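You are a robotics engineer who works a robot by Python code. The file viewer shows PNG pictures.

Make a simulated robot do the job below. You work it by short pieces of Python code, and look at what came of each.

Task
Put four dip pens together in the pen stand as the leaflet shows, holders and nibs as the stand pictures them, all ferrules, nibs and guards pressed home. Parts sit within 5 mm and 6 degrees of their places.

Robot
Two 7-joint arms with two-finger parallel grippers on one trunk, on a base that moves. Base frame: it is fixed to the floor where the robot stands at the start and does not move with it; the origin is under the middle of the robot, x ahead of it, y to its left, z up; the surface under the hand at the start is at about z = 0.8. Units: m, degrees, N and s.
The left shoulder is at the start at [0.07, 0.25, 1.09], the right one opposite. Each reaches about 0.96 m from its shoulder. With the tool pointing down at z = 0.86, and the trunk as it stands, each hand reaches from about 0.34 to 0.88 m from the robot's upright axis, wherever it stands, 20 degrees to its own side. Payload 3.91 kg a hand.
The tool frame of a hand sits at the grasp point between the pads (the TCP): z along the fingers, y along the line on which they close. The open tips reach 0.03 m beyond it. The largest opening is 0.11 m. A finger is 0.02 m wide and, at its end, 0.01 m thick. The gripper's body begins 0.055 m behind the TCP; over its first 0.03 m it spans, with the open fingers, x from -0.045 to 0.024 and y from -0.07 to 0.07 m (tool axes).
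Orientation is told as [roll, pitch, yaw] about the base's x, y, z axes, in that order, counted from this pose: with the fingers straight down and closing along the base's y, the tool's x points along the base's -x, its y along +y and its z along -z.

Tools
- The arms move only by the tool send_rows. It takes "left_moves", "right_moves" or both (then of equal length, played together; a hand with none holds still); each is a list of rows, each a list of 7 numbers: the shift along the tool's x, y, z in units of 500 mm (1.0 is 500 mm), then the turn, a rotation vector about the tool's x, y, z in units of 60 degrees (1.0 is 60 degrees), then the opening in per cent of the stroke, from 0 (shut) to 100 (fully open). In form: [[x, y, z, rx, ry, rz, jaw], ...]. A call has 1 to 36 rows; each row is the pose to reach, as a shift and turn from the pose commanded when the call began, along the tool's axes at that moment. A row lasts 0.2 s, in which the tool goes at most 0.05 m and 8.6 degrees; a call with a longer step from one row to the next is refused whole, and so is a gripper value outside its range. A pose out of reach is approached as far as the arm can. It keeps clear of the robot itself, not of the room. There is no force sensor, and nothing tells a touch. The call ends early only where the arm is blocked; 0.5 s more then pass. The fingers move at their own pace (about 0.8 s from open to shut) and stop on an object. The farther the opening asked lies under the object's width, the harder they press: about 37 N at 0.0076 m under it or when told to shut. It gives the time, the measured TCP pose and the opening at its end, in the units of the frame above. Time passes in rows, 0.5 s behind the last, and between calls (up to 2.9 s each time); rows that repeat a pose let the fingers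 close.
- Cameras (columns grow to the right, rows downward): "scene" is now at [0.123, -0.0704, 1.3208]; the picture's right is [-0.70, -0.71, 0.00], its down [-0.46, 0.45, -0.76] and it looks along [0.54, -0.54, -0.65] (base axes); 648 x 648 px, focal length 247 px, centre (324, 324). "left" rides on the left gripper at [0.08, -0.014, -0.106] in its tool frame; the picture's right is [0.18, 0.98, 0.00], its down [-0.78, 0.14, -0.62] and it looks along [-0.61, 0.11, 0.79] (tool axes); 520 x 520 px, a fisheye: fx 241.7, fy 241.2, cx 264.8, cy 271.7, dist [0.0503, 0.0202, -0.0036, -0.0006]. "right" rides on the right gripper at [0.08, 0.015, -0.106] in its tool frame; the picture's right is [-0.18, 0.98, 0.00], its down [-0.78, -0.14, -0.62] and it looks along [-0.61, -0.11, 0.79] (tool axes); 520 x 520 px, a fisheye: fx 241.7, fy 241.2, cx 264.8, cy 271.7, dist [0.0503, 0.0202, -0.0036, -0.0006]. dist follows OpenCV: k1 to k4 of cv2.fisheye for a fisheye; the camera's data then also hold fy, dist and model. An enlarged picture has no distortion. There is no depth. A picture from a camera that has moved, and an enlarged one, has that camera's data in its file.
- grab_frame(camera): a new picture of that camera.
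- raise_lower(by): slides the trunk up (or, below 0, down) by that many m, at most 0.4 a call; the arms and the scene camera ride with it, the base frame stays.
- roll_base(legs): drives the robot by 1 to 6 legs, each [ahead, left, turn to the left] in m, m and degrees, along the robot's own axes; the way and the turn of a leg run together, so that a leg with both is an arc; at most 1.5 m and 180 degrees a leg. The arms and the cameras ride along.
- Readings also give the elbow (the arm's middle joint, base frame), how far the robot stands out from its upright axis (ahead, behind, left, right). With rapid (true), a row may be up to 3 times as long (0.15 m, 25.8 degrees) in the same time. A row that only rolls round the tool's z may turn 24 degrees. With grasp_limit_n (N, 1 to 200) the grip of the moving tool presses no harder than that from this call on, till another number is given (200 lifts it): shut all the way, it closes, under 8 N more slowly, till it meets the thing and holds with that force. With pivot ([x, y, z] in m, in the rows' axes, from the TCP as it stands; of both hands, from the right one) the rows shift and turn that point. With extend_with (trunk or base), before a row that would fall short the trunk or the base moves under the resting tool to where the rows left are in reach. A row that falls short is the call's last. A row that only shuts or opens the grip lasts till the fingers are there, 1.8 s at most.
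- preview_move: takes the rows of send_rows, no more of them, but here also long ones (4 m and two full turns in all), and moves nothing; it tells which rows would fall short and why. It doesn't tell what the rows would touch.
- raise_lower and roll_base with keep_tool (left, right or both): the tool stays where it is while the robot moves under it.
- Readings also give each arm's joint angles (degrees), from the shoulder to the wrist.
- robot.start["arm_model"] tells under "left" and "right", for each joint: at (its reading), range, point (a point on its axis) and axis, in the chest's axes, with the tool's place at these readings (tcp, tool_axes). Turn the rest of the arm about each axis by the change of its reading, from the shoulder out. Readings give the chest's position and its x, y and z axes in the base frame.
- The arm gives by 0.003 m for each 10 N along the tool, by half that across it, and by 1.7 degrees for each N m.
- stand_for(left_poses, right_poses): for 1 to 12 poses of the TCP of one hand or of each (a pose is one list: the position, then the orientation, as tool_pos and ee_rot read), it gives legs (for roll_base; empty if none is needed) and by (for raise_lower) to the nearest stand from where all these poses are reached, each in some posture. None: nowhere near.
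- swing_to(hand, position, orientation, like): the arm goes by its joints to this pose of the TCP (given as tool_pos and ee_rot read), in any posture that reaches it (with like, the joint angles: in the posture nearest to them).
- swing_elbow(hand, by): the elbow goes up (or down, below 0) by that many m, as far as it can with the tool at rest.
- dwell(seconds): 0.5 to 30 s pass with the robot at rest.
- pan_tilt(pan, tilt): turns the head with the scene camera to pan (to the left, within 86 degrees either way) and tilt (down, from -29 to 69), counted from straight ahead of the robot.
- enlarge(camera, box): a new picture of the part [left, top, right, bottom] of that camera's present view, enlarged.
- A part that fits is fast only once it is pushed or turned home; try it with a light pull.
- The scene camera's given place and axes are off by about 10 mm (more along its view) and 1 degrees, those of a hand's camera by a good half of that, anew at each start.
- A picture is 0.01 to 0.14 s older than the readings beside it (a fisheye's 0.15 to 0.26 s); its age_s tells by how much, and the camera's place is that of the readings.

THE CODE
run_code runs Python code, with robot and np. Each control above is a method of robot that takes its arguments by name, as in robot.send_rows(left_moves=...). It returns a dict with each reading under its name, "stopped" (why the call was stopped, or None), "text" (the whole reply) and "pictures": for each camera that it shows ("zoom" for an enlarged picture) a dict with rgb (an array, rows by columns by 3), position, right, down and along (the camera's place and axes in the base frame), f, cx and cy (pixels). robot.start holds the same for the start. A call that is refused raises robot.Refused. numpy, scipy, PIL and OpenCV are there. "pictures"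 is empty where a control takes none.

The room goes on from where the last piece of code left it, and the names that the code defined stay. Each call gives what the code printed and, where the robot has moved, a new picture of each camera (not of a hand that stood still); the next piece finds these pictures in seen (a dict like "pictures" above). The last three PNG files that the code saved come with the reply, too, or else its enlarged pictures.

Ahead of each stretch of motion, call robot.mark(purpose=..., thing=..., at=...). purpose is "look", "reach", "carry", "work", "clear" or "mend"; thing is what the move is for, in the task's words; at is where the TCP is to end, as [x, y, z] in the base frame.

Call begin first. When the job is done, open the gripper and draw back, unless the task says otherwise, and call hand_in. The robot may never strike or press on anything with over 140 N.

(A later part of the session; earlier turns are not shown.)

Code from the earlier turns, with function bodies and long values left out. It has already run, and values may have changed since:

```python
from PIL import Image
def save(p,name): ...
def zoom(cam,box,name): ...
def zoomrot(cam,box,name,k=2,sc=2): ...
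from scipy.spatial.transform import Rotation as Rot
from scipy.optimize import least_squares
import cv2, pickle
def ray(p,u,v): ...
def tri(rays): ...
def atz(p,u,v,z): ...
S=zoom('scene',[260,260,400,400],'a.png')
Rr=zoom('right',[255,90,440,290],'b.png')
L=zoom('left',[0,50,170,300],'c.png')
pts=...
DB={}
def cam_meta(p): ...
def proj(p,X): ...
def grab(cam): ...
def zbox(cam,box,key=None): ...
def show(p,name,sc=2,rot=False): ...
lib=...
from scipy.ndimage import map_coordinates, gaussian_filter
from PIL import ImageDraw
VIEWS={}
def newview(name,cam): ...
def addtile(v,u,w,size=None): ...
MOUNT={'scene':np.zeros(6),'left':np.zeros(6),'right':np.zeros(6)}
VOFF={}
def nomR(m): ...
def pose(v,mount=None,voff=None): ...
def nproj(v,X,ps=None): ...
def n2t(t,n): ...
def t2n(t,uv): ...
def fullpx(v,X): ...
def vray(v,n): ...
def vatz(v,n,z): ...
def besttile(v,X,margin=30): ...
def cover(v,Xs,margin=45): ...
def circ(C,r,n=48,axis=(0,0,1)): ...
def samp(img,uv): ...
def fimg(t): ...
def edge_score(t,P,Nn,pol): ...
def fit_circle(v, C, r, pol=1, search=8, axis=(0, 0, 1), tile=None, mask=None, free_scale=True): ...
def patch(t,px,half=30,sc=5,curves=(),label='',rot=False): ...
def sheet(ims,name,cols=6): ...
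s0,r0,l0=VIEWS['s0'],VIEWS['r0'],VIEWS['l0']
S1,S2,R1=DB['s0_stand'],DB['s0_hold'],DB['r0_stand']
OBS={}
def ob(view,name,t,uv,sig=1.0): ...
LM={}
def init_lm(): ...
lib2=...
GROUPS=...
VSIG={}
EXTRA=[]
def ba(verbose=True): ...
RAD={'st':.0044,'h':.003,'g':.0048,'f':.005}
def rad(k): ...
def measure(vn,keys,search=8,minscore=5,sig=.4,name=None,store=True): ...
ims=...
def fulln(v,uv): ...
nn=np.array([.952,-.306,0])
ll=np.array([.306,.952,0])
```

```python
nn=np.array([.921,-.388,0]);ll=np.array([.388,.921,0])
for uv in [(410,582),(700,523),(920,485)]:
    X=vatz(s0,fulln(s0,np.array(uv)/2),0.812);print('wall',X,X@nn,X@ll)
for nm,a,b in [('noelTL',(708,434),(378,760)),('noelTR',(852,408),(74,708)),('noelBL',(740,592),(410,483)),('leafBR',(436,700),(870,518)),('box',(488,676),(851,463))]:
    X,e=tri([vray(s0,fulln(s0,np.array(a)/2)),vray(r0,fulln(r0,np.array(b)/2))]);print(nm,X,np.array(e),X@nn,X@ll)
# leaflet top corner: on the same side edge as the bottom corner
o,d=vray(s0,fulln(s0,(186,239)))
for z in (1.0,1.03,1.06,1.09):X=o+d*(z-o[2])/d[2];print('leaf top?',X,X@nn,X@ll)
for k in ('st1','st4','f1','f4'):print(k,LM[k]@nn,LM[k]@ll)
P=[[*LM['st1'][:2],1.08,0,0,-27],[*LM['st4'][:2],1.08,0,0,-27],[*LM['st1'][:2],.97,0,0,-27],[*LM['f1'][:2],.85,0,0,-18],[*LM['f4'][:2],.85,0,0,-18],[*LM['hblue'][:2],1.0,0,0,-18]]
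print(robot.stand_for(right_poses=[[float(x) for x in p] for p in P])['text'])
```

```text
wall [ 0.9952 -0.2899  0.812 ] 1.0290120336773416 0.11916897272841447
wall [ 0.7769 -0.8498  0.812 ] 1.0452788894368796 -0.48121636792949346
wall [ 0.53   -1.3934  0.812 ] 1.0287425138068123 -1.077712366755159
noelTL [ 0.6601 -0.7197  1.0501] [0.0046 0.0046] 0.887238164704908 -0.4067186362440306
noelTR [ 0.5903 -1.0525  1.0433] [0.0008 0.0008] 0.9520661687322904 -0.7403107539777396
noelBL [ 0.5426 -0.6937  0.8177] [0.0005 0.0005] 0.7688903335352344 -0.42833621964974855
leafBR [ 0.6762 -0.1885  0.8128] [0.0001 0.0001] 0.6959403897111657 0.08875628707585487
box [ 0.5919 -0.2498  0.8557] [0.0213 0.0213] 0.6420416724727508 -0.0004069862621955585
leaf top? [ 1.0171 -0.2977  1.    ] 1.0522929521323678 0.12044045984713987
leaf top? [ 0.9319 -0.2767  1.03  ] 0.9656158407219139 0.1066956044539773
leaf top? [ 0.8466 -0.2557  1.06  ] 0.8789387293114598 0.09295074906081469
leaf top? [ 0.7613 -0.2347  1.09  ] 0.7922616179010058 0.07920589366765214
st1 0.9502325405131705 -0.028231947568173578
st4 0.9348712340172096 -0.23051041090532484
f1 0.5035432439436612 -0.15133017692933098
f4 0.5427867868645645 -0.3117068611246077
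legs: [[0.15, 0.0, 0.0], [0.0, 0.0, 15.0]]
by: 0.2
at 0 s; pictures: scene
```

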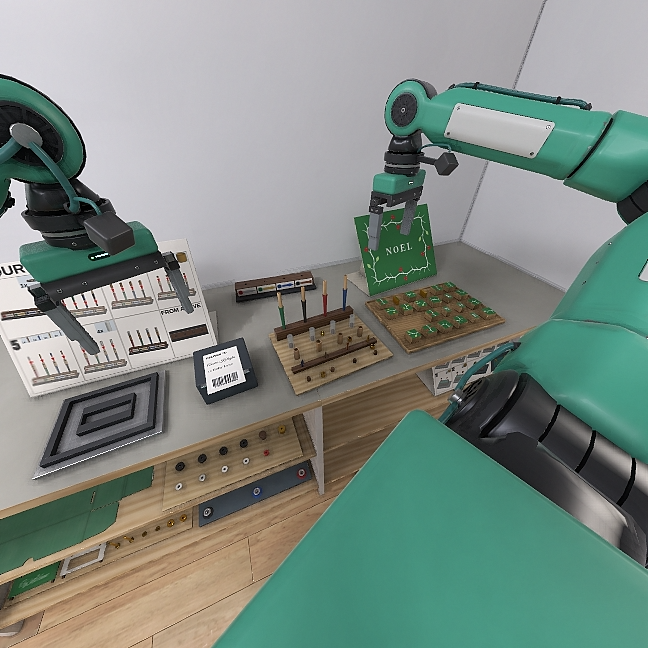

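```python
AM=robot.start['arm_model']
def fk(side,q):
    m=AM[side];R=np.eye(3);p=np.zeros(3);J=[]
    for i in range(7):
        a=np.array(m['axis'][i]);a=a/np.linalg.norm(a);c=np.array(m['point'][i]);J.append(R@c+p)
        Ri=Rot.from_rotvec(a*np.radians(q[i]-m['at'][i])).as_matrix()
        p=p+R@(c-Ri@c);R=R@Ri
    return R@np.array(m['tcp'])+p,R@np.array(m['tool_axes']).T,np.array(J)
R0=np.diag([-1.,1,-1])
def rpy2R(e): return Rot.from_euler('xyz',e,degrees=True).as_matrix()@R0
def R2rpy(R): return Rot.from_matrix(R@R0.T).as_euler('xyz',degrees=True)
def ik(side,p,R,q0,w=0.0003):
    rg=np.array(AM[side]['range'],float)
    def f(q):
        a,B,_=fk(side,q);return np.r_[(a-p)*10,Rot.from_matrix(B@R.T).as_rotvec()*3,w*(q-q0)]
    r=least_squares(f,np.clip(q0,rg[:,0]+.1,rg[:,1]-.1),bounds=(rg[:,0],rg[:,1]));return r.x,np.linalg.norm(r.fun[:6])/10
q0=np.array(robot.start['right_joint angles'])
T={'hred':(LM['hred'],.98,-18),'st1hi':(LM['st1'],1.07,-27),'st4':(LM['st4'],.98,-27),'f1':(LM['f1'],.85,-18),'f4':(LM['f4'],.85,-18),'f1hi':(LM['f1'],1.0,-18),'g1':(LM['g1'],.86,-18)}
for bx,by,hd,up in [(0.125,0,10,.15),(0.125,0,15,.2),(0.106,-.045,0,.15),(0.106,-.045,0,.2),(0.145,.05,10,.18),(0.165,.1,15,.18),(0.12,-0.01,5,.18)]:
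    Rb=Rot.from_euler('z',hd,degrees=True).as_matrix();c=np.array([bx,by,1.09+up]);print((bx,by,hd,up),'clear',.452-.29-c@nn)
    for k,(X,z,yaw) in T.items():
        p=Rb.T@(np.r_[X[:2],z]-c);q,e=ik('right',p,Rb.T@rpy2R([0,0,yaw]),q0);print('   ',k,q.round(0),round(e*1e3,1),'elbow',(Rb@fk('right',q)[2][3]+c).round(2))
```

```text
(0.125, 0, 10, 0.15) clear 0.04687500000000003
    hred [ 12. 115. -44. 123.  97. -52.  46.] 0.0 elbow [ 0.28 -0.6   1.4 ]
    st1hi [-54. 138.  21.  70. 133. -65.  38.] 0.0 elbow [ 0.53 -0.45  1.41]
    st4 [ 37.  68. -25.  73.  69. -98.  30.] 0.0 elbow [ 0.4  -0.58  1.13]
    f1 [-13.  95. -42. 143.  44. -56.  94.] 0.1 elbow [ 0.32 -0.62  1.26]
    f4 [ 18. 113. -85. 130.  57. -28.  66.] 0.1 elbow [ 0.26 -0.61  1.37]
    f1hi [ 16. 114. -45. 144.  89. -56.  67.] 60.0 elbow [ 0.27 -0.6   1.39]
    g1 [-19.  77. -13. 134.  58. -77.  75.] 0.0 elbow [ 0.29 -0.62  1.14]
(0.125, 0, 15, 0.2) clear 0.04687500000000003
    hred [ 10. 116. -56. 122.  93. -40.  48.] 0.0 elbow [ 0.33 -0.58  1.45]
    st1hi [-53. 130.  17.  75. 129. -60.  41.] 0.0 elbow [ 0.54 -0.46  1.44]
    st4 [ 19.  76. -19.  74.  77. -86.  31.] 0.0 elbow [ 0.4  -0.58  1.2 ]
    f1 [-21.  93. -45. 138.  32. -50. 103.] 0.1 elbow [ 0.37 -0.6   1.29]
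    f4 [  26.  108. -102.  125.   43.  -23.   79.] 0.1 elbow [ 0.3  -0.61  1.39]
    f1hi [ 14. 115. -62. 144.  72. -44.  76.] 54.2 elbow [ 0.32 -0.59  1.44]
    g1 [-28.  84. -18. 131.  52. -60.  84.] 0.1 elbow [ 0.35 -0.61  1.24]
(0.106, -0.045, 0, 0.15) clear 0.046914000000000025
    hred [ 19.  72. -21. 119.  75. -98.  53.] 0.0 elbow [ 0.23 -0.67  1.12]
    st1hi [-66. 147.  44.  65. 123. -70.  45.] 27.6 elbow [ 0.49 -0.5   1.37]
    st4 [  56.   49.  -38.   66.   60. -102.   31.] 0.0 elbow [ 0.41 -0.59  1.1 ]
    f1 [ -3.  58. -29. 139.  46. -95.  72.] 0.0 elbow [ 0.18 -0.63  1.02]
    f4 [ -5. 100. -44. 131.  61. -48.  67.] 0.1 elbow [ 0.19 -0.69  1.3 ]
    f1hi [  23.   64.  -28.  144.   77. -108.   82.] 29.8 elbow [ 0.26 -0.65  1.08]
    g1 [  14.   51.  -35.  127.   51. -100.   69.] 0.0 elbow [ 0.25 -0.6   1.  ]
(0.106, -0.045, 0, 0.2) clear 0.046914000000000025
    hred [ 15.  70. -23. 117.  70. -93.  51.] 0.0 elbow [ 0.23 -0.67  1.16]
    st1hi [-66. 147.  38.  69. 125. -61.  45.] 42.0 elbow [ 0.49 -0.5   1.42]
    st4 [ 52.  48. -39.  64.  59. -97.  30.] 0.0 elbow [ 0.4  -0.58  1.13]
    f1 [ -7.  55. -31. 133.  40. -90.  69.] 0.0 elbow [ 0.16 -0.61  1.05]
    f4 [-17.  92. -35. 126.  55. -49.  67.] 0.1 elbow [ 0.19 -0.69  1.29]
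    f1hi [  12.   63.  -28.  144.   65. -103.   79.] 17.2 elbow [ 0.23 -0.65  1.11]
    g1 [ 10.  49. -36. 123.  45. -95.  65.] 0.0 elbow [ 0.24 -0.59  1.03]
(0.145, 0.05, 10, 0.18) clear 0.047855000000000036
    hred [ 11. 116. -53. 118.  99. -44.  37.] 0.0 elbow [ 0.3  -0.55  1.44]
    st1hi [-54. 132.  19.  72. 131. -62.  35.] 0.0 elbow [ 0.53 -0.43  1.42]
    st4 [ 31.  71. -24.  69.  72. -92.  24.] 0.0 elbow [ 0.4  -0.54  1.16]
    f1 [ -7.  99. -58. 138.  37. -44.  95.] 0.1 elbow [ 0.34 -0.57  1.32]
    f4 [ 19. 111. -92. 122.  60. -20.  59.] 0.1 elbow [ 0.28 -0.56  1.39]
    f1hi [ 19. 121. -64. 144.  80. -42.  62.] 40.5 elbow [ 0.26 -0.54  1.46]
    g1 [-13.  93. -34. 131.  57. -54.  79.] 0.1 elbow [ 0.34 -0.57  1.28]
(0.165, 0.1, 15, 0.18) clear 0.04883500000000002
    hred [ 18. 123. -72. 115. 110. -35.  21.] 0.0 elbow [ 0.33 -0.47  1.47]
    st1hi [  44.   68.  -26.   75.   69. -105.   38.] 0.0 elbow [ 0.51 -0.44  1.17]
    st4 [  2.  86. -13.  66.  91. -79.  18.] 0.0 elbow [ 0.42 -0.5   1.24]
    f1 [ 20. 107. -96. 135.  29. -31.  95.] 0.1 elbow [ 0.36 -0.51  1.37]
    f4 [  23.  115. -107.  115.   78.   -8.   39.] 0.1 elbow [ 0.33 -0.5   1.41]
    f1hi [ 32. 134. -89. 144.  79. -34.  48.] 20.0 elbow [ 0.24 -0.45  1.49]
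    g1 [  5. 105. -67. 130.  53. -35.  82.] 0.1 elbow [ 0.39 -0.5   1.36]
(0.12, -0.01, 5, 0.18) clear 0.04760000000000003
    hred [  1. 100. -26. 120.  87. -64.  51.] 0.0 elbow [ 0.26 -0.64  1.33]
    st1hi [-62. 146.  25.  64. 137. -63.  37.] 0.0 elbow [ 0.53 -0.44  1.41]
    st4 [ 45.  58. -32.  69.  63. -97.  29.] 0.0 elbow [ 0.4  -0.57  1.13]
    f1 [-27.  68. -15. 138.  44. -79.  73.] 0.0 elbow [ 0.19 -0.62  1.12]
    f4 [  2. 105. -64. 127.  55. -33.  70.] 0.1 elbow [ 0.25 -0.64  1.36]
    f1hi [  1.  96. -26. 144.  77. -72.  77.] 41.0 elbow [ 0.26 -0.65  1.3 ]
    g1 [ -3.  62. -25. 129.  51. -88.  68.] 0.0 elbow [ 0.25 -0.6   1.08]
at 0 s; pictures: none, as the robot has not moved
```

```python
robot.mark(purpose='reach',thing='red holder',at=[0.555,-0.513,1.266])
r=robot.raise_lower(by=0.15);print(r['text'])
r=robot.roll_base(legs=[[0.14,0.04,0]]);print(r['text']);LAST=r
```

```text
t: 2.4
left_tool_pos: [0.496, -0.0764, 1.2523]
left_ee_rot: [0.0, 0.2, 0.0]
left_opening: 0.11
left_joint angles: [102.2, 6.7, -73.4, 90.9, -77.1, 107.4, -92.1]
left_elbow: [0.4592, 0.279, 1.3302]
right_tool_pos: [0.4149, -0.5532, 1.2649]
right_ee_rot: [0.1, 0.2, 0.0]
right_opening: 0.1101
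right_joint angles: [13.8, 111.3, 1.8, 104.4, 114.5, -99.8, 14.3]
right_elbow: [0.0538, -0.622, 1.3888]
trunk travel left (down, up): [-0.675, 0.265]
robot x, y, heading: [0.0013, -0.0003, -0.2]
stands out: [0.547, 0.29, 0.343, 0.702]
chest position: [0.0036, -0.0027, 1.2398]
chest axes: [[1.0, 0.0, -0.0034], [0.0, 1.0, 0.0023], [0.0034, -0.0023, 1.0]]
head pan, tilt: [-44.5, 40.0]
t: 4.5
left_tool_pos: [0.6367, -0.0353, 1.2541]
left_ee_rot: [0.0, 0.2, 0.0]
left_opening: 0.11
left_joint angles: [102.2, 6.7, -73.4, 90.9, -77.0, 107.5, -92.0]
left_elbow: [0.6014, 0.3184, 1.327]
right_tool_pos: [0.5564, -0.5126, 1.2663]
right_ee_rot: [0.1, 0.1, 0.0]
right_opening: 0.1101
right_joint angles: [13.9, 111.4, 1.9, 104.4, 114.6, -99.9, 14.3]
right_elbow: [0.1972, -0.583, 1.3874]
trunk travel left (down, up): [-0.675, 0.265]
robot x, y, heading: [0.1479, 0.0412, -0.2]
stands out: [0.546, 0.29, 0.343, 0.702]
chest position: [0.1464, 0.0382, 1.2395]
chest axes: [[1.0, -0.0001, -0.0028], [0.0001, 1.0, 0.0022], [0.0028, -0.0022, 1.0]]
head pan, tilt: [-44.5, 40.0]
at 5 s; pictures: scene, right, left
```

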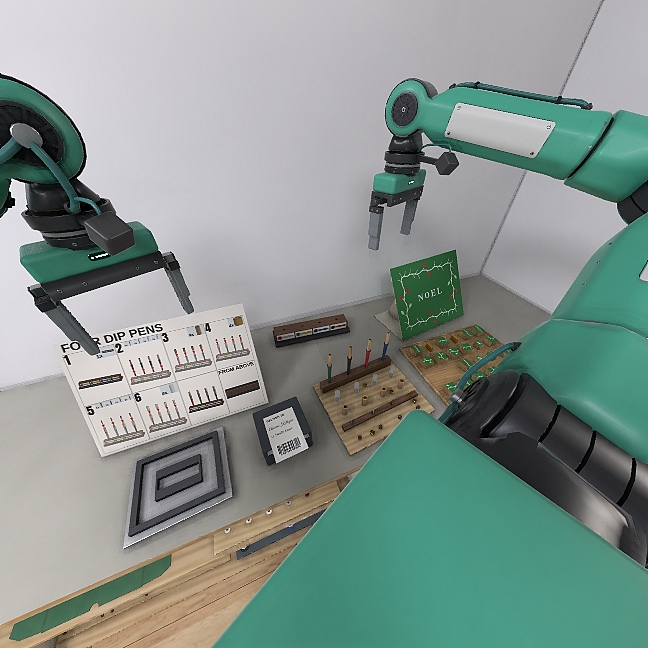

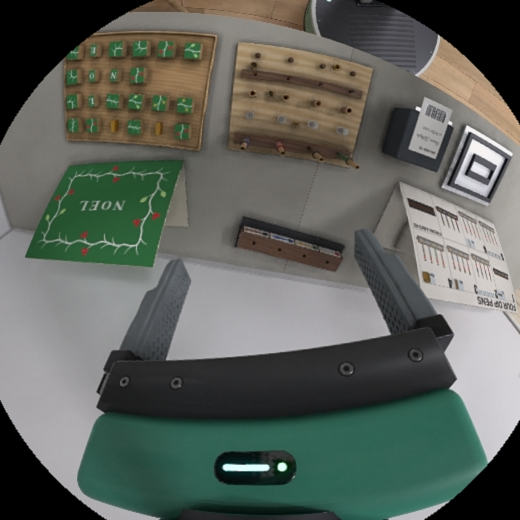

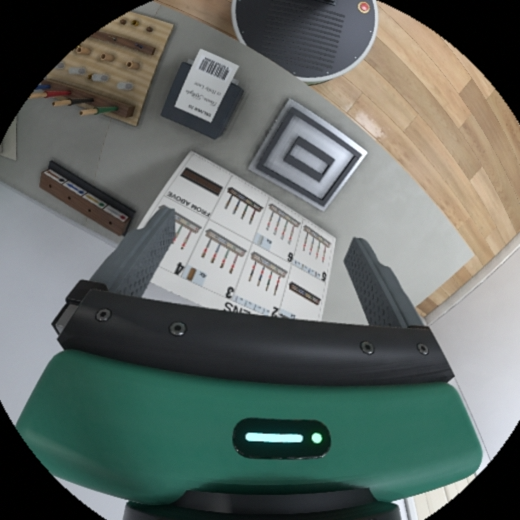

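```python
exec(r'''
def take(vn,cam,keys,search=14,sig=.4,extra=()):
    v=newview(vn,cam);v['read']={k:x for k,x in LAST.items() if k not in('pictures','text')}
    cover(v,[LM[k] for k in keys]+list(extra));VSIG[vn]=(.001,.002)
    return measure(vn,keys,search,sig=sig)[1]
''')
for v in ('s0','r0','l0'):VSIG[v]=(.001,.002)
ALL=sorted(LM);ims=[]
for nm,cam in (('s1','scene'),('r1','right'),('l1','left')): ims+=take(nm,cam,ALL,18)
sheet(ims,'z1.png',8)
show(zbox('scene',[55,295,275,465]),'z2.png')
```

```text
at 5 s; pictures: z1.png, z2.png
```

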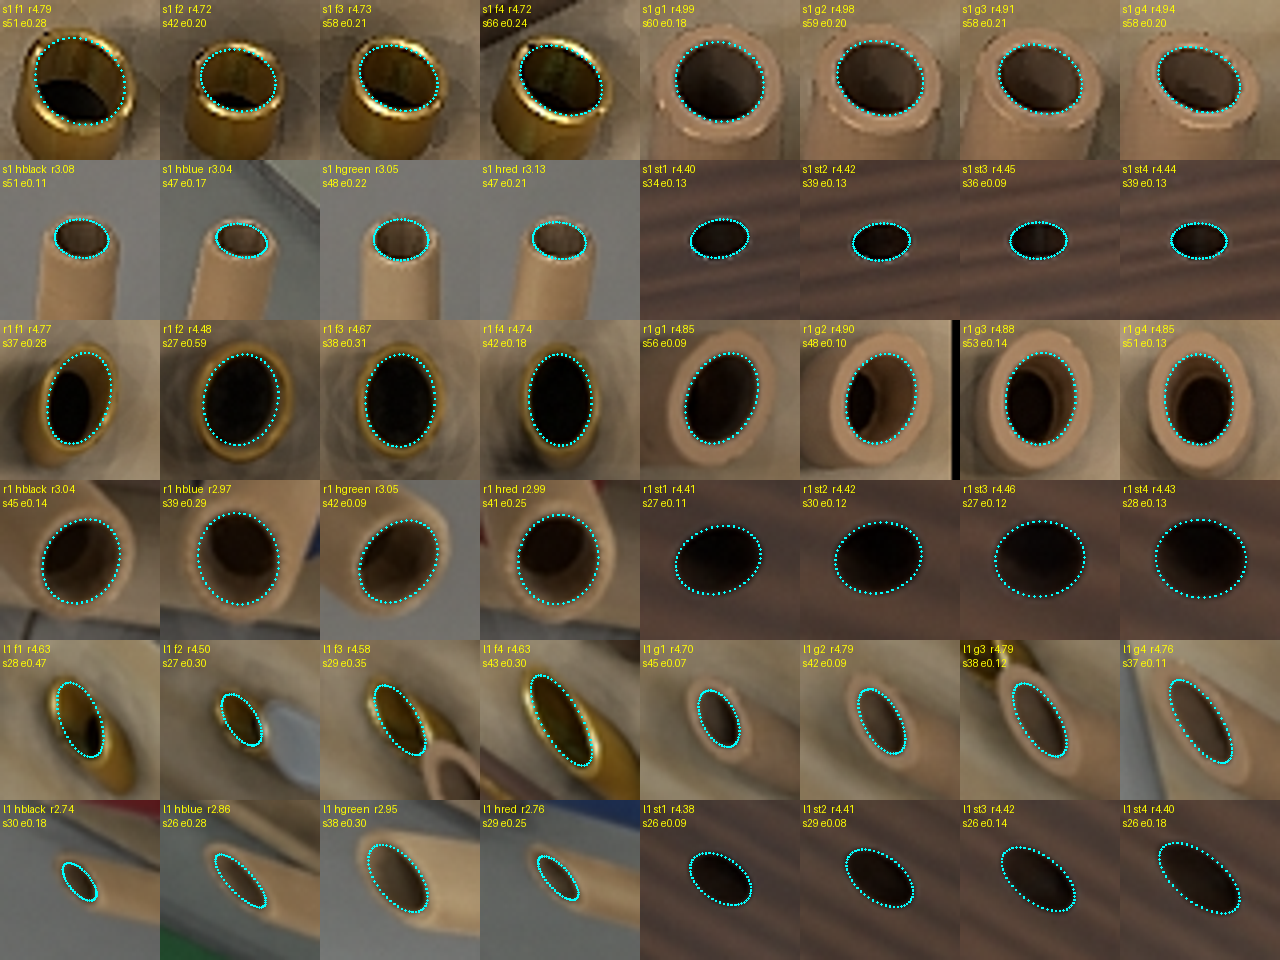

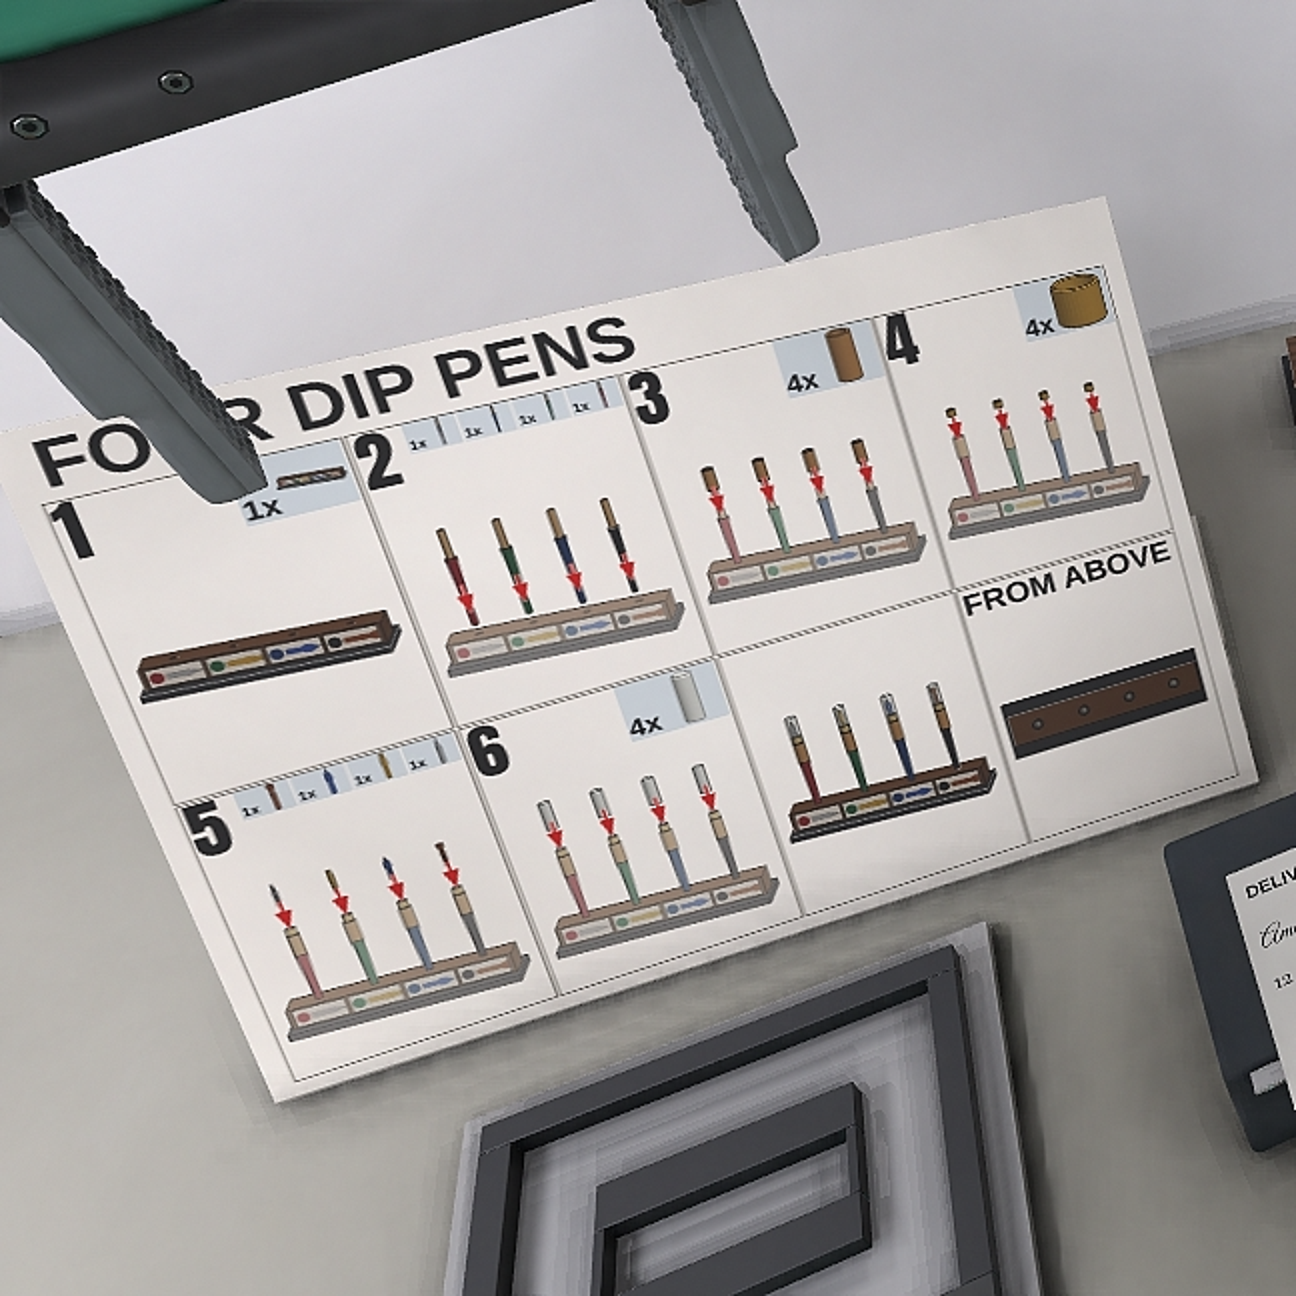

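```python
ba(2)
lib3=r'''
from scipy.spatial.transform import Slerp
LOG=[]
def plan(start,wps,acc=0.45):
    # wps: dicts p, e(rpy) or R, j (opening m), v (m/s on the way to it), b (corner radius at it)
    P=[np.array(start['p'])];Rs=[start['R']];J=[start['j']];V=[];B=[0]
    for w in wps:
        P.append(np.array(w.get('p',P[-1]),float));Rs.append(w['R'] if 'R' in w else rpy2R(w['e']) if 'e' in w else Rs[-1]);J.append(w.get('j',J[-1]));V.append(w.get('v',.22));B.append(w.get('b',0))
    n=len(wps);Ls=[max(np.linalg.norm(P[i+1]-P[i]),Rot.from_matrix(Rs[i+1]@Rs[i].T).magnitude()*0.36,1e-6) for i in range(n)]
    S=np.r_[0,np.cumsum(Ls)];s=np.unique(np.r_[np.linspace(0,S[-1],3000),S])
    lin=lambda t:np.stack([np.interp(t,S,np.array(P)[:,k]) for k in range(3)],-1)
    X=lin(s);vm=np.array(V)[np.clip(np.searchsorted(S,s,'left')-1,0,n-1)]
    for i in range(1,n):
        b1=min(B[i],Ls[i-1]*(.5 if i>1 and B[i-1]>0 else .95));b2=min(B[i],Ls[i]*(.5 if i<n-1 and B[i+1]>0 else .95))
        if B[i]>0:
            k=(s>S[i]-b1)&(s<S[i]+b2);u=((s[k]-S[i]+b1)/(b1+b2))[:,None]
            X[k]=(1-u)**2*lin(S[i]-b1)+2*u*(1-u)*P[i]+u**2*lin(S[i]+b2)
    v=vm.copy();v[0]=v[-1]=0;ds=np.diff(s)
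    for i in range(1,len(s)):v[i]=min(v[i],np.sqrt(v[i-1]**2+2*acc*ds[i-1]))
    for i in range(len(s)-2,-1,-1):v[i]=min(v[i],np.sqrt(v[i+1]**2+2*acc*ds[i]))
    t=np.r_[0,np.cumsum(2*ds/(v[1:]+v[:-1]+1e-9))];N=max(1,int(np.ceil(t[-1]/.2)))
    while True:
        sk=np.interp(np.arange(1,N+1)/N*t[-1],t,s);Xk=np.stack([np.interp(sk,s,X[:,k]) for k in range(3)],-1)
        if np.linalg.norm(np.diff(np.r_[[P[0]],Xk],axis=0),axis=1).max()<.049:break
        N+=1
    Rk=Slerp(S,Rot.from_matrix(Rs))(np.clip(sk,0,S[-1])).as_matrix();Jk=np.interp(sk,S,J)
    return [dict(p=Xk[i],R=Rk[i],j=Jk[i]) for i in range(N)]
def torows(c,seq):
    return [[float(x) for x in np.r_[c['R'].T@(w['p']-c['p'])/.5,np.degrees(Rot.from_matrix(c['R'].T@w['R']).as_rotvec())/60,np.clip(w['j']/.11*100,0,100)]] for w in seq]
def report(r,side='right'):
    c=CMD[side];p=np.array(r[side+'_tool_pos']);e=np.array(r[side+'_ee_rot'])
    LOG.append(dict(side=side,cmd=dict(c),p=p,e=e,q=r[side+'_joint angles'],chest=r['chest position']))
    print('t',r['t'],'cmd',c['p'],R2rpy(c['R']).round(2),'| read-cmd mm',((p-c['p'])*1e3).round(1),(e-R2rpy(c['R'])).round(1),'open',r[side+'_opening'],'q',r[side+'_joint angles'],'chest z',r['chest position'][2],'STOP '+str(r['stopped']) if r['stopped'] else '')
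def send(seq,side='right',**kw):
    global LAST
    assert len(seq)<=36,len(seq)
    r=robot.send_rows(**{side+'_moves':torows(CMD[side],seq)},**kw);LAST=r
    CMD[side]=dict(seq[-1]);report(r,side)
    extra=[l for l in r['text'].split('\n') if l.split(':')[0] not in KNOWN]
    if extra:print(extra)
    if r['stopped']:raise RuntimeError('stopped: '+r['text'])
    return r
def go(wps,side='right',**kw): return send(plan(CMD[side],wps),side,**kw)
def prev(wps,side='right'):
    seq=plan(CMD[side],wps);print(len(seq),'rows',robot.preview_move(**{side+'_moves':torows(CMD[side],seq)})['text'])
def jaw(j,side='right',**kw):
    c=dict(CMD[side]);c['j']=j;return send([c],side,**kw)
def mark(purpose,thing,at): robot.mark(purpose=purpose,thing=thing,at=[round(float(x),4) for x in at])
'''
exec(lib3)
KNOWN={l.split(':')[0] for l in LAST['text'].split('\n')}
CMD={'right':dict(p=np.array([.556,-.5125,1.266]),R=rpy2R([.08,.15,0]),j=.11),'left':dict(p=np.array([.6367,-.0353,1.2535]),R=rpy2R([0,.2,0]),j=.11)}
def yawof(a,b): d=LM[a]-LM[b];return np.degrees(np.arctan2(d[1],d[0]))-90
YT=yawof('hgreen','hblue');YS=yawof('st1','st4');print(YT,YS,np.linalg.norm(LM['hgreen']-LM['hblue'])/3,np.linalg.norm(LM['st1']-LM['st4'])/3)
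prev([dict(p=LM['hred']+[0,0,.06],e=[0,0,YS],j=.04)])
prev([dict(p=LM['hred']+[0,0,.06],e=[0,0,YS],j=.04),dict(p=LM['st1']+[0,0,.2])])
```

```text
cost 21.3 nobs 91
scene [ 1.84  1.06 11.15 -0.47 -0.77  0.01] +- [3.7  3.51 4.44 0.12 0.19 0.18]
left [-0.04  6.15  1.26  0.11 -0.32  0.03] +- [3.48 3.34 4.48 0.12 0.17 0.19]
right [-0.54 -5.44 -3.99  0.14 -0.15  0.36] +- [3.46 3.38 4.56 0.12 0.17 0.2 ]
l0 13 [ 0.08 -0.22  0.22 -0.01 -0.1  -0.05] rms 0.58 []
l1 16 [ 0.13  0.26 -0.09  0.    0.1   0.04] rms 0.48 []
r0 14 [-0.54 -0.69  0.1  -0.01 -0.13 -0.03] rms 0.54 []
r1 16 [ 0.32  0.71 -0.17  0.01  0.14  0.01] rms 1.18 [('f2', np.float64(4.3))]
s0 16 [ 0.07 -0.36  0.41  0.02 -0.01 -0.  ] rms 0.31 []
s1 16 [-0.05  0.31 -0.47 -0.01  0.01  0.01] rms 0.32 []
f1 [ 0.405  -0.3361  0.8282] [3.8 3.4 4.5]
f2 [ 0.5134 -0.4378  0.8282] [3.9 3.5 4.5]
f3 [ 0.4423 -0.4771  0.8282] [3.9 3.5 4.5]
f4 [ 0.3781 -0.4991  0.8282] [4.  3.5 4.5]
g1 [ 0.496  -0.3275  0.8508] [3.9 3.4 4.5]
g2 [ 0.476  -0.389   0.8508] [3.9 3.4 4.5]
g3 [ 0.4559 -0.4506  0.8508] [3.9 3.4 4.5]
g4 [ 0.4359 -0.5122  0.8508] [4.  3.5 4.5]
hblack [ 0.5661 -0.4183  0.9673] [3.9 3.5 4.3]
hblue [ 0.5259 -0.5415  0.9673] [4.  3.5 4.3]
hgreen [ 0.5861 -0.3567  0.9673] [3.9 3.4 4.3]
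hred [ 0.546  -0.4799  0.9673] [3.9 3.5 4.3]
st1 [ 0.8644 -0.3986  0.8537] [4.3 3.9 4.5]
st2 [ 0.8332 -0.4587  0.8537] [4.3 3.9 4.5]
st3 [ 0.802  -0.5186  0.8537] [4.3 3.9 4.5]
st4 [ 0.7707 -0.5787  0.8537] [4.3 3.9 4.5]
-18.026678697575306 -27.490089519234523 0.06475661819885678 0.06765977616133133
8 rows every row is in reach
16 rows every row is in reach
at 5 s; pictures: scene
```

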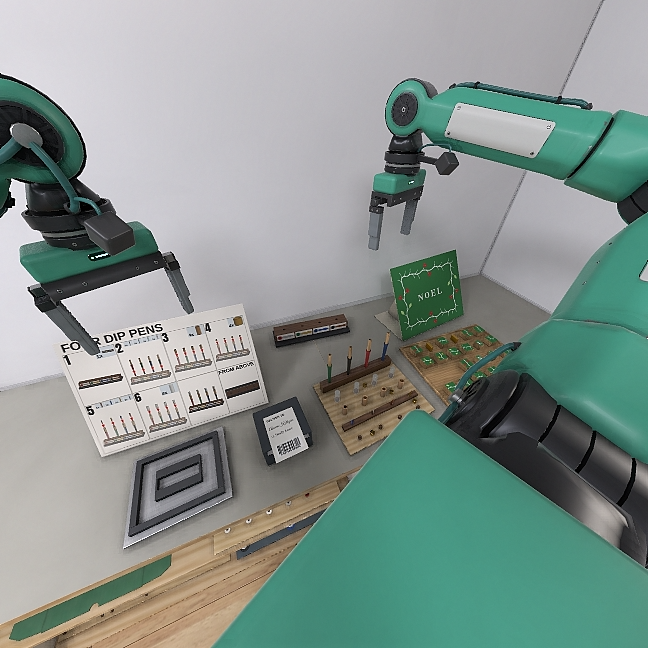

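```python
OBS.pop(('r1','f2'))
FO=[zbox('right',b) for b in ([135,250,215,330],[340,220,420,300],[100,320,180,400],[380,300,460,380])]
SCR=[zbox('right',b) for b in ([110,345,190,425],[340,320,420,400])]
tgt=LM['hred']+[0,0,.055]
mark('reach','red holder',tgt)
go([dict(p=tgt,e=[0,0,YS],j=.032)])
ims=take('r2','right',ALL,18)+take('s2','scene',ALL,8)
sheet(ims,'z1.png',8)
sheet([Image.fromarray(t['rgb']) for t in FO],'z2.png',2)
```

```text
t 7.9 cmd [ 0.546  -0.4799  1.0223] [  0.     0.   -27.49] | read-cmd mm [0.1 0.9 1.8] [ 0.   0.  -0.1] open 0.0322 q [16.5, 101.9, -28.6, 119.0, 94.4, -74.1, 51.4] chest z 1.2395 
["right joints allow a turn about the tool's z of: [120.0, -220.0]"]
at 8 s; pictures: scene, right, z1.png, z2.png
```

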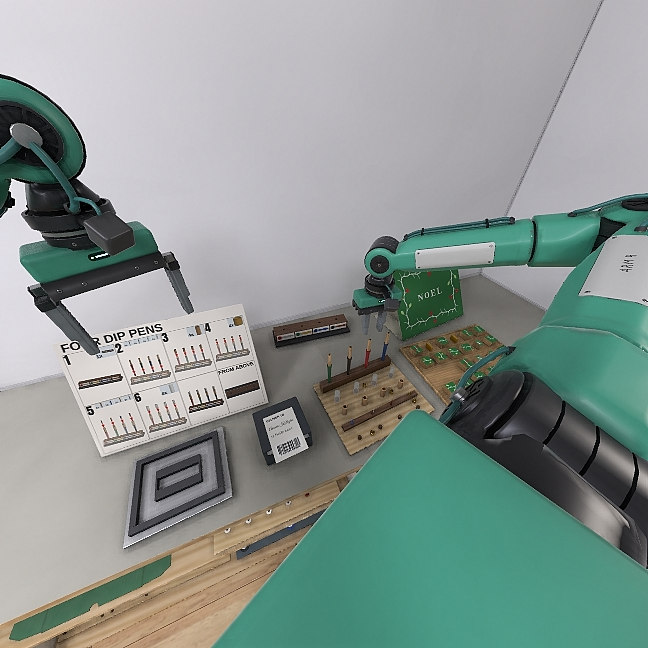

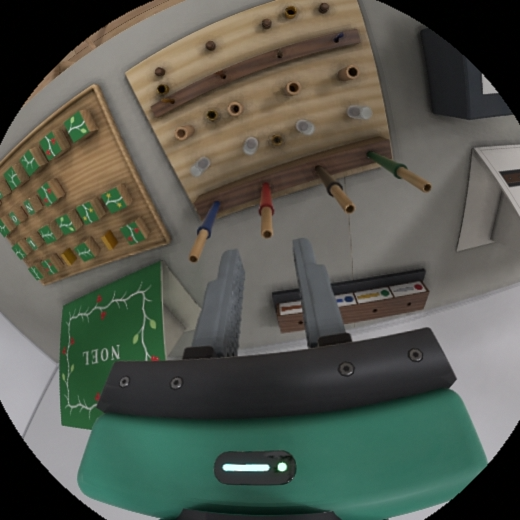

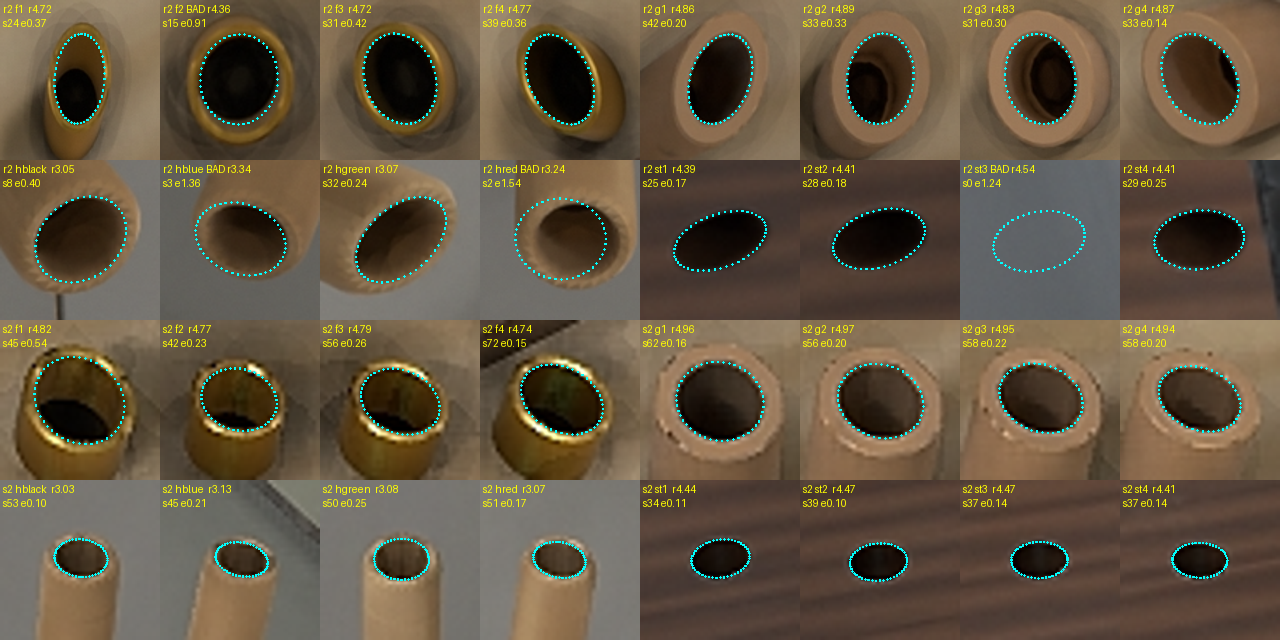

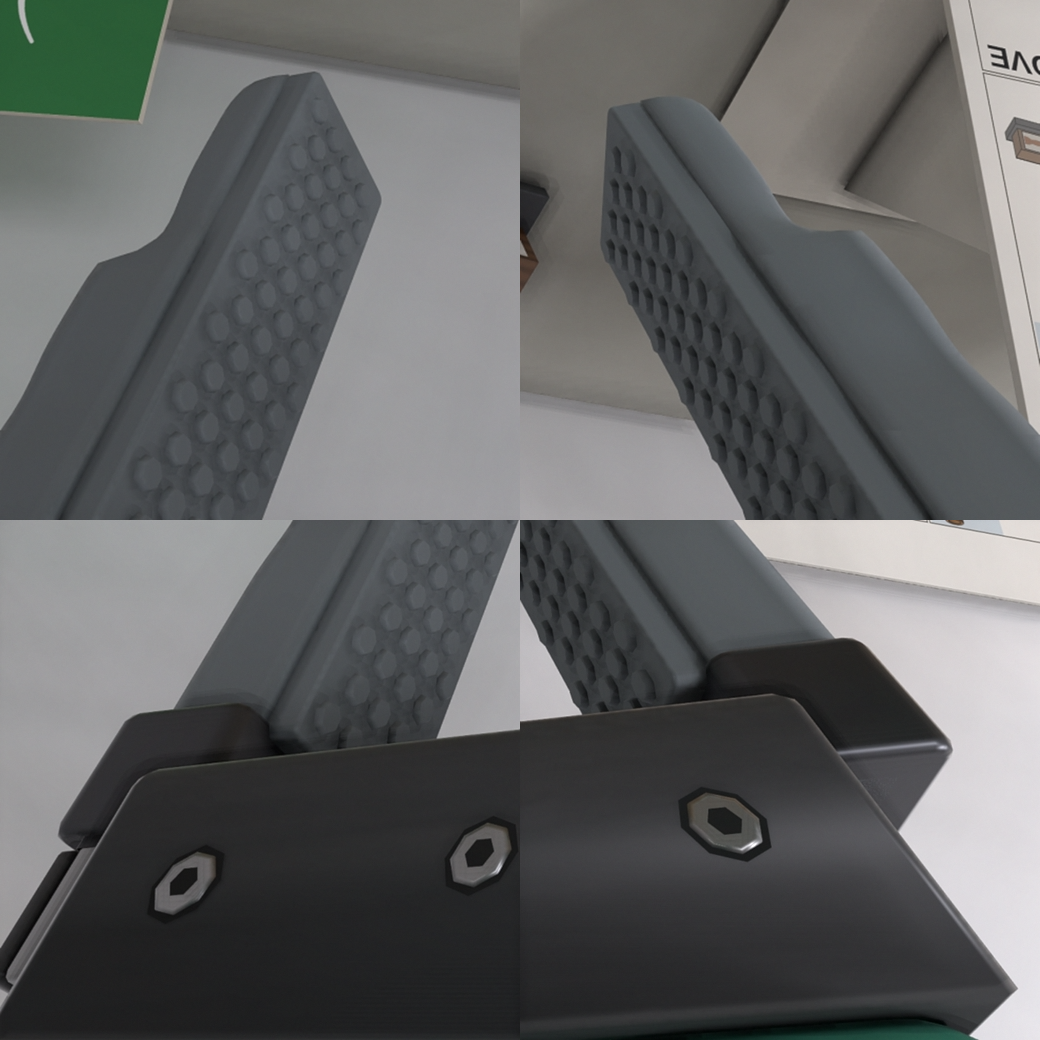

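```python
KNOWN.add("right joints allow a turn about the tool's z of")
OBS.pop(('r2','hblack'),None)
ba(False)
_,ims=measure('r2',GROUPS['h'],18);ba(2)
FH=zbox('right',[215,225,325,300]);show(FH,'z1.png')
SF=zbox('scene',[345,290,405,350]);show(SF,'z2.png')
sheet([Image.fromarray(FO[0]['rgb']).crop((220,40,420,240)).resize((600,600),Image.BICUBIC),Image.fromarray(FO[1]['rgb']).crop((40,70,240,270)).resize((600,600),Image.BICUBIC)]+ims,'z3.png',2)
```

```text
cost 21.3 nobs 120
scene [ 3.14 -1.15 14.76 -0.5  -0.76  0.02] +- [2.94 3.27 3.69 0.1  0.17 0.16]
left [-4.34  7.24  3.18  0.12 -0.31  0.05] +- [2.56 2.96 3.77 0.11 0.16 0.18]
right [-4.97 -3.8  -1.19  0.16 -0.17  0.37] +- [2.15 2.74 3.6  0.1  0.15 0.18]
l0 13 [-0.01 -0.32  0.08 -0.01 -0.09 -0.05] rms 0.58 []
l1 16 [ 0.31  0.2   0.04 -0.    0.1   0.04] rms 0.59 []
r0 14 [-0.32 -0.6   0.22 -0.   -0.12 -0.02] rms 0.48 []
r1 15 [0.87 0.94 0.19 0.01 0.14 0.02] rms 0.5 []
r2 14 [-0.88 -0.13 -0.48  0.   -0.01 -0.02] rms 0.51 []
s0 16 [ 0.06 -0.33  0.43  0.02 -0.   -0.01] rms 0.32 []
s1 16 [ 0.27  0.29 -0.26 -0.01  0.01  0.01] rms 0.32 []
s2 16 [-0.3  -0.06 -0.23  0.   -0.01  0.01] rms 0.35 []
f1 [ 0.4075 -0.3405  0.8261] [2.4 2.2 4.2]
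f2 [ 0.5161 -0.4424  0.8261] [2.3 2.1 4.2]
f3 [ 0.4448 -0.4818  0.8261] [2.3 2.1 4.2]
f4 [ 0.3805 -0.5038  0.8261] [2.3 2.2 4.2]
g1 [ 0.4987 -0.3319  0.8488] [2.4 2.1 4.1]
g2 [ 0.4786 -0.3935  0.8488] [2.3 2.1 4.1]
g3 [ 0.4584 -0.4552  0.8488] [2.3 2.1 4.1]
g4 [ 0.4383 -0.5169  0.8488] [2.3 2.1 4.1]
hblack [ 0.5688 -0.4229  0.9656] [2.2 2.1 4. ]
hblue [ 0.5287 -0.5464  0.9656] [2.2 2.1 4. ]
hgreen [ 0.589  -0.3612  0.9656] [2.3 2.1 4. ]
hred [ 0.5488 -0.4846  0.9655] [2.2 2.1 4. ]
st1 [ 0.8679 -0.4033  0.8515] [2.5 2.4 4.2]
st2 [ 0.8366 -0.4634  0.8515] [2.5 2.3 4.2]
st3 [ 0.8053 -0.5235  0.8515] [2.4 2.3 4.2]
st4 [ 0.774  -0.5837  0.8515] [2.4 2.3 4.2]
at 8 s; pictures: z1.png, z2.png, z3.png
```

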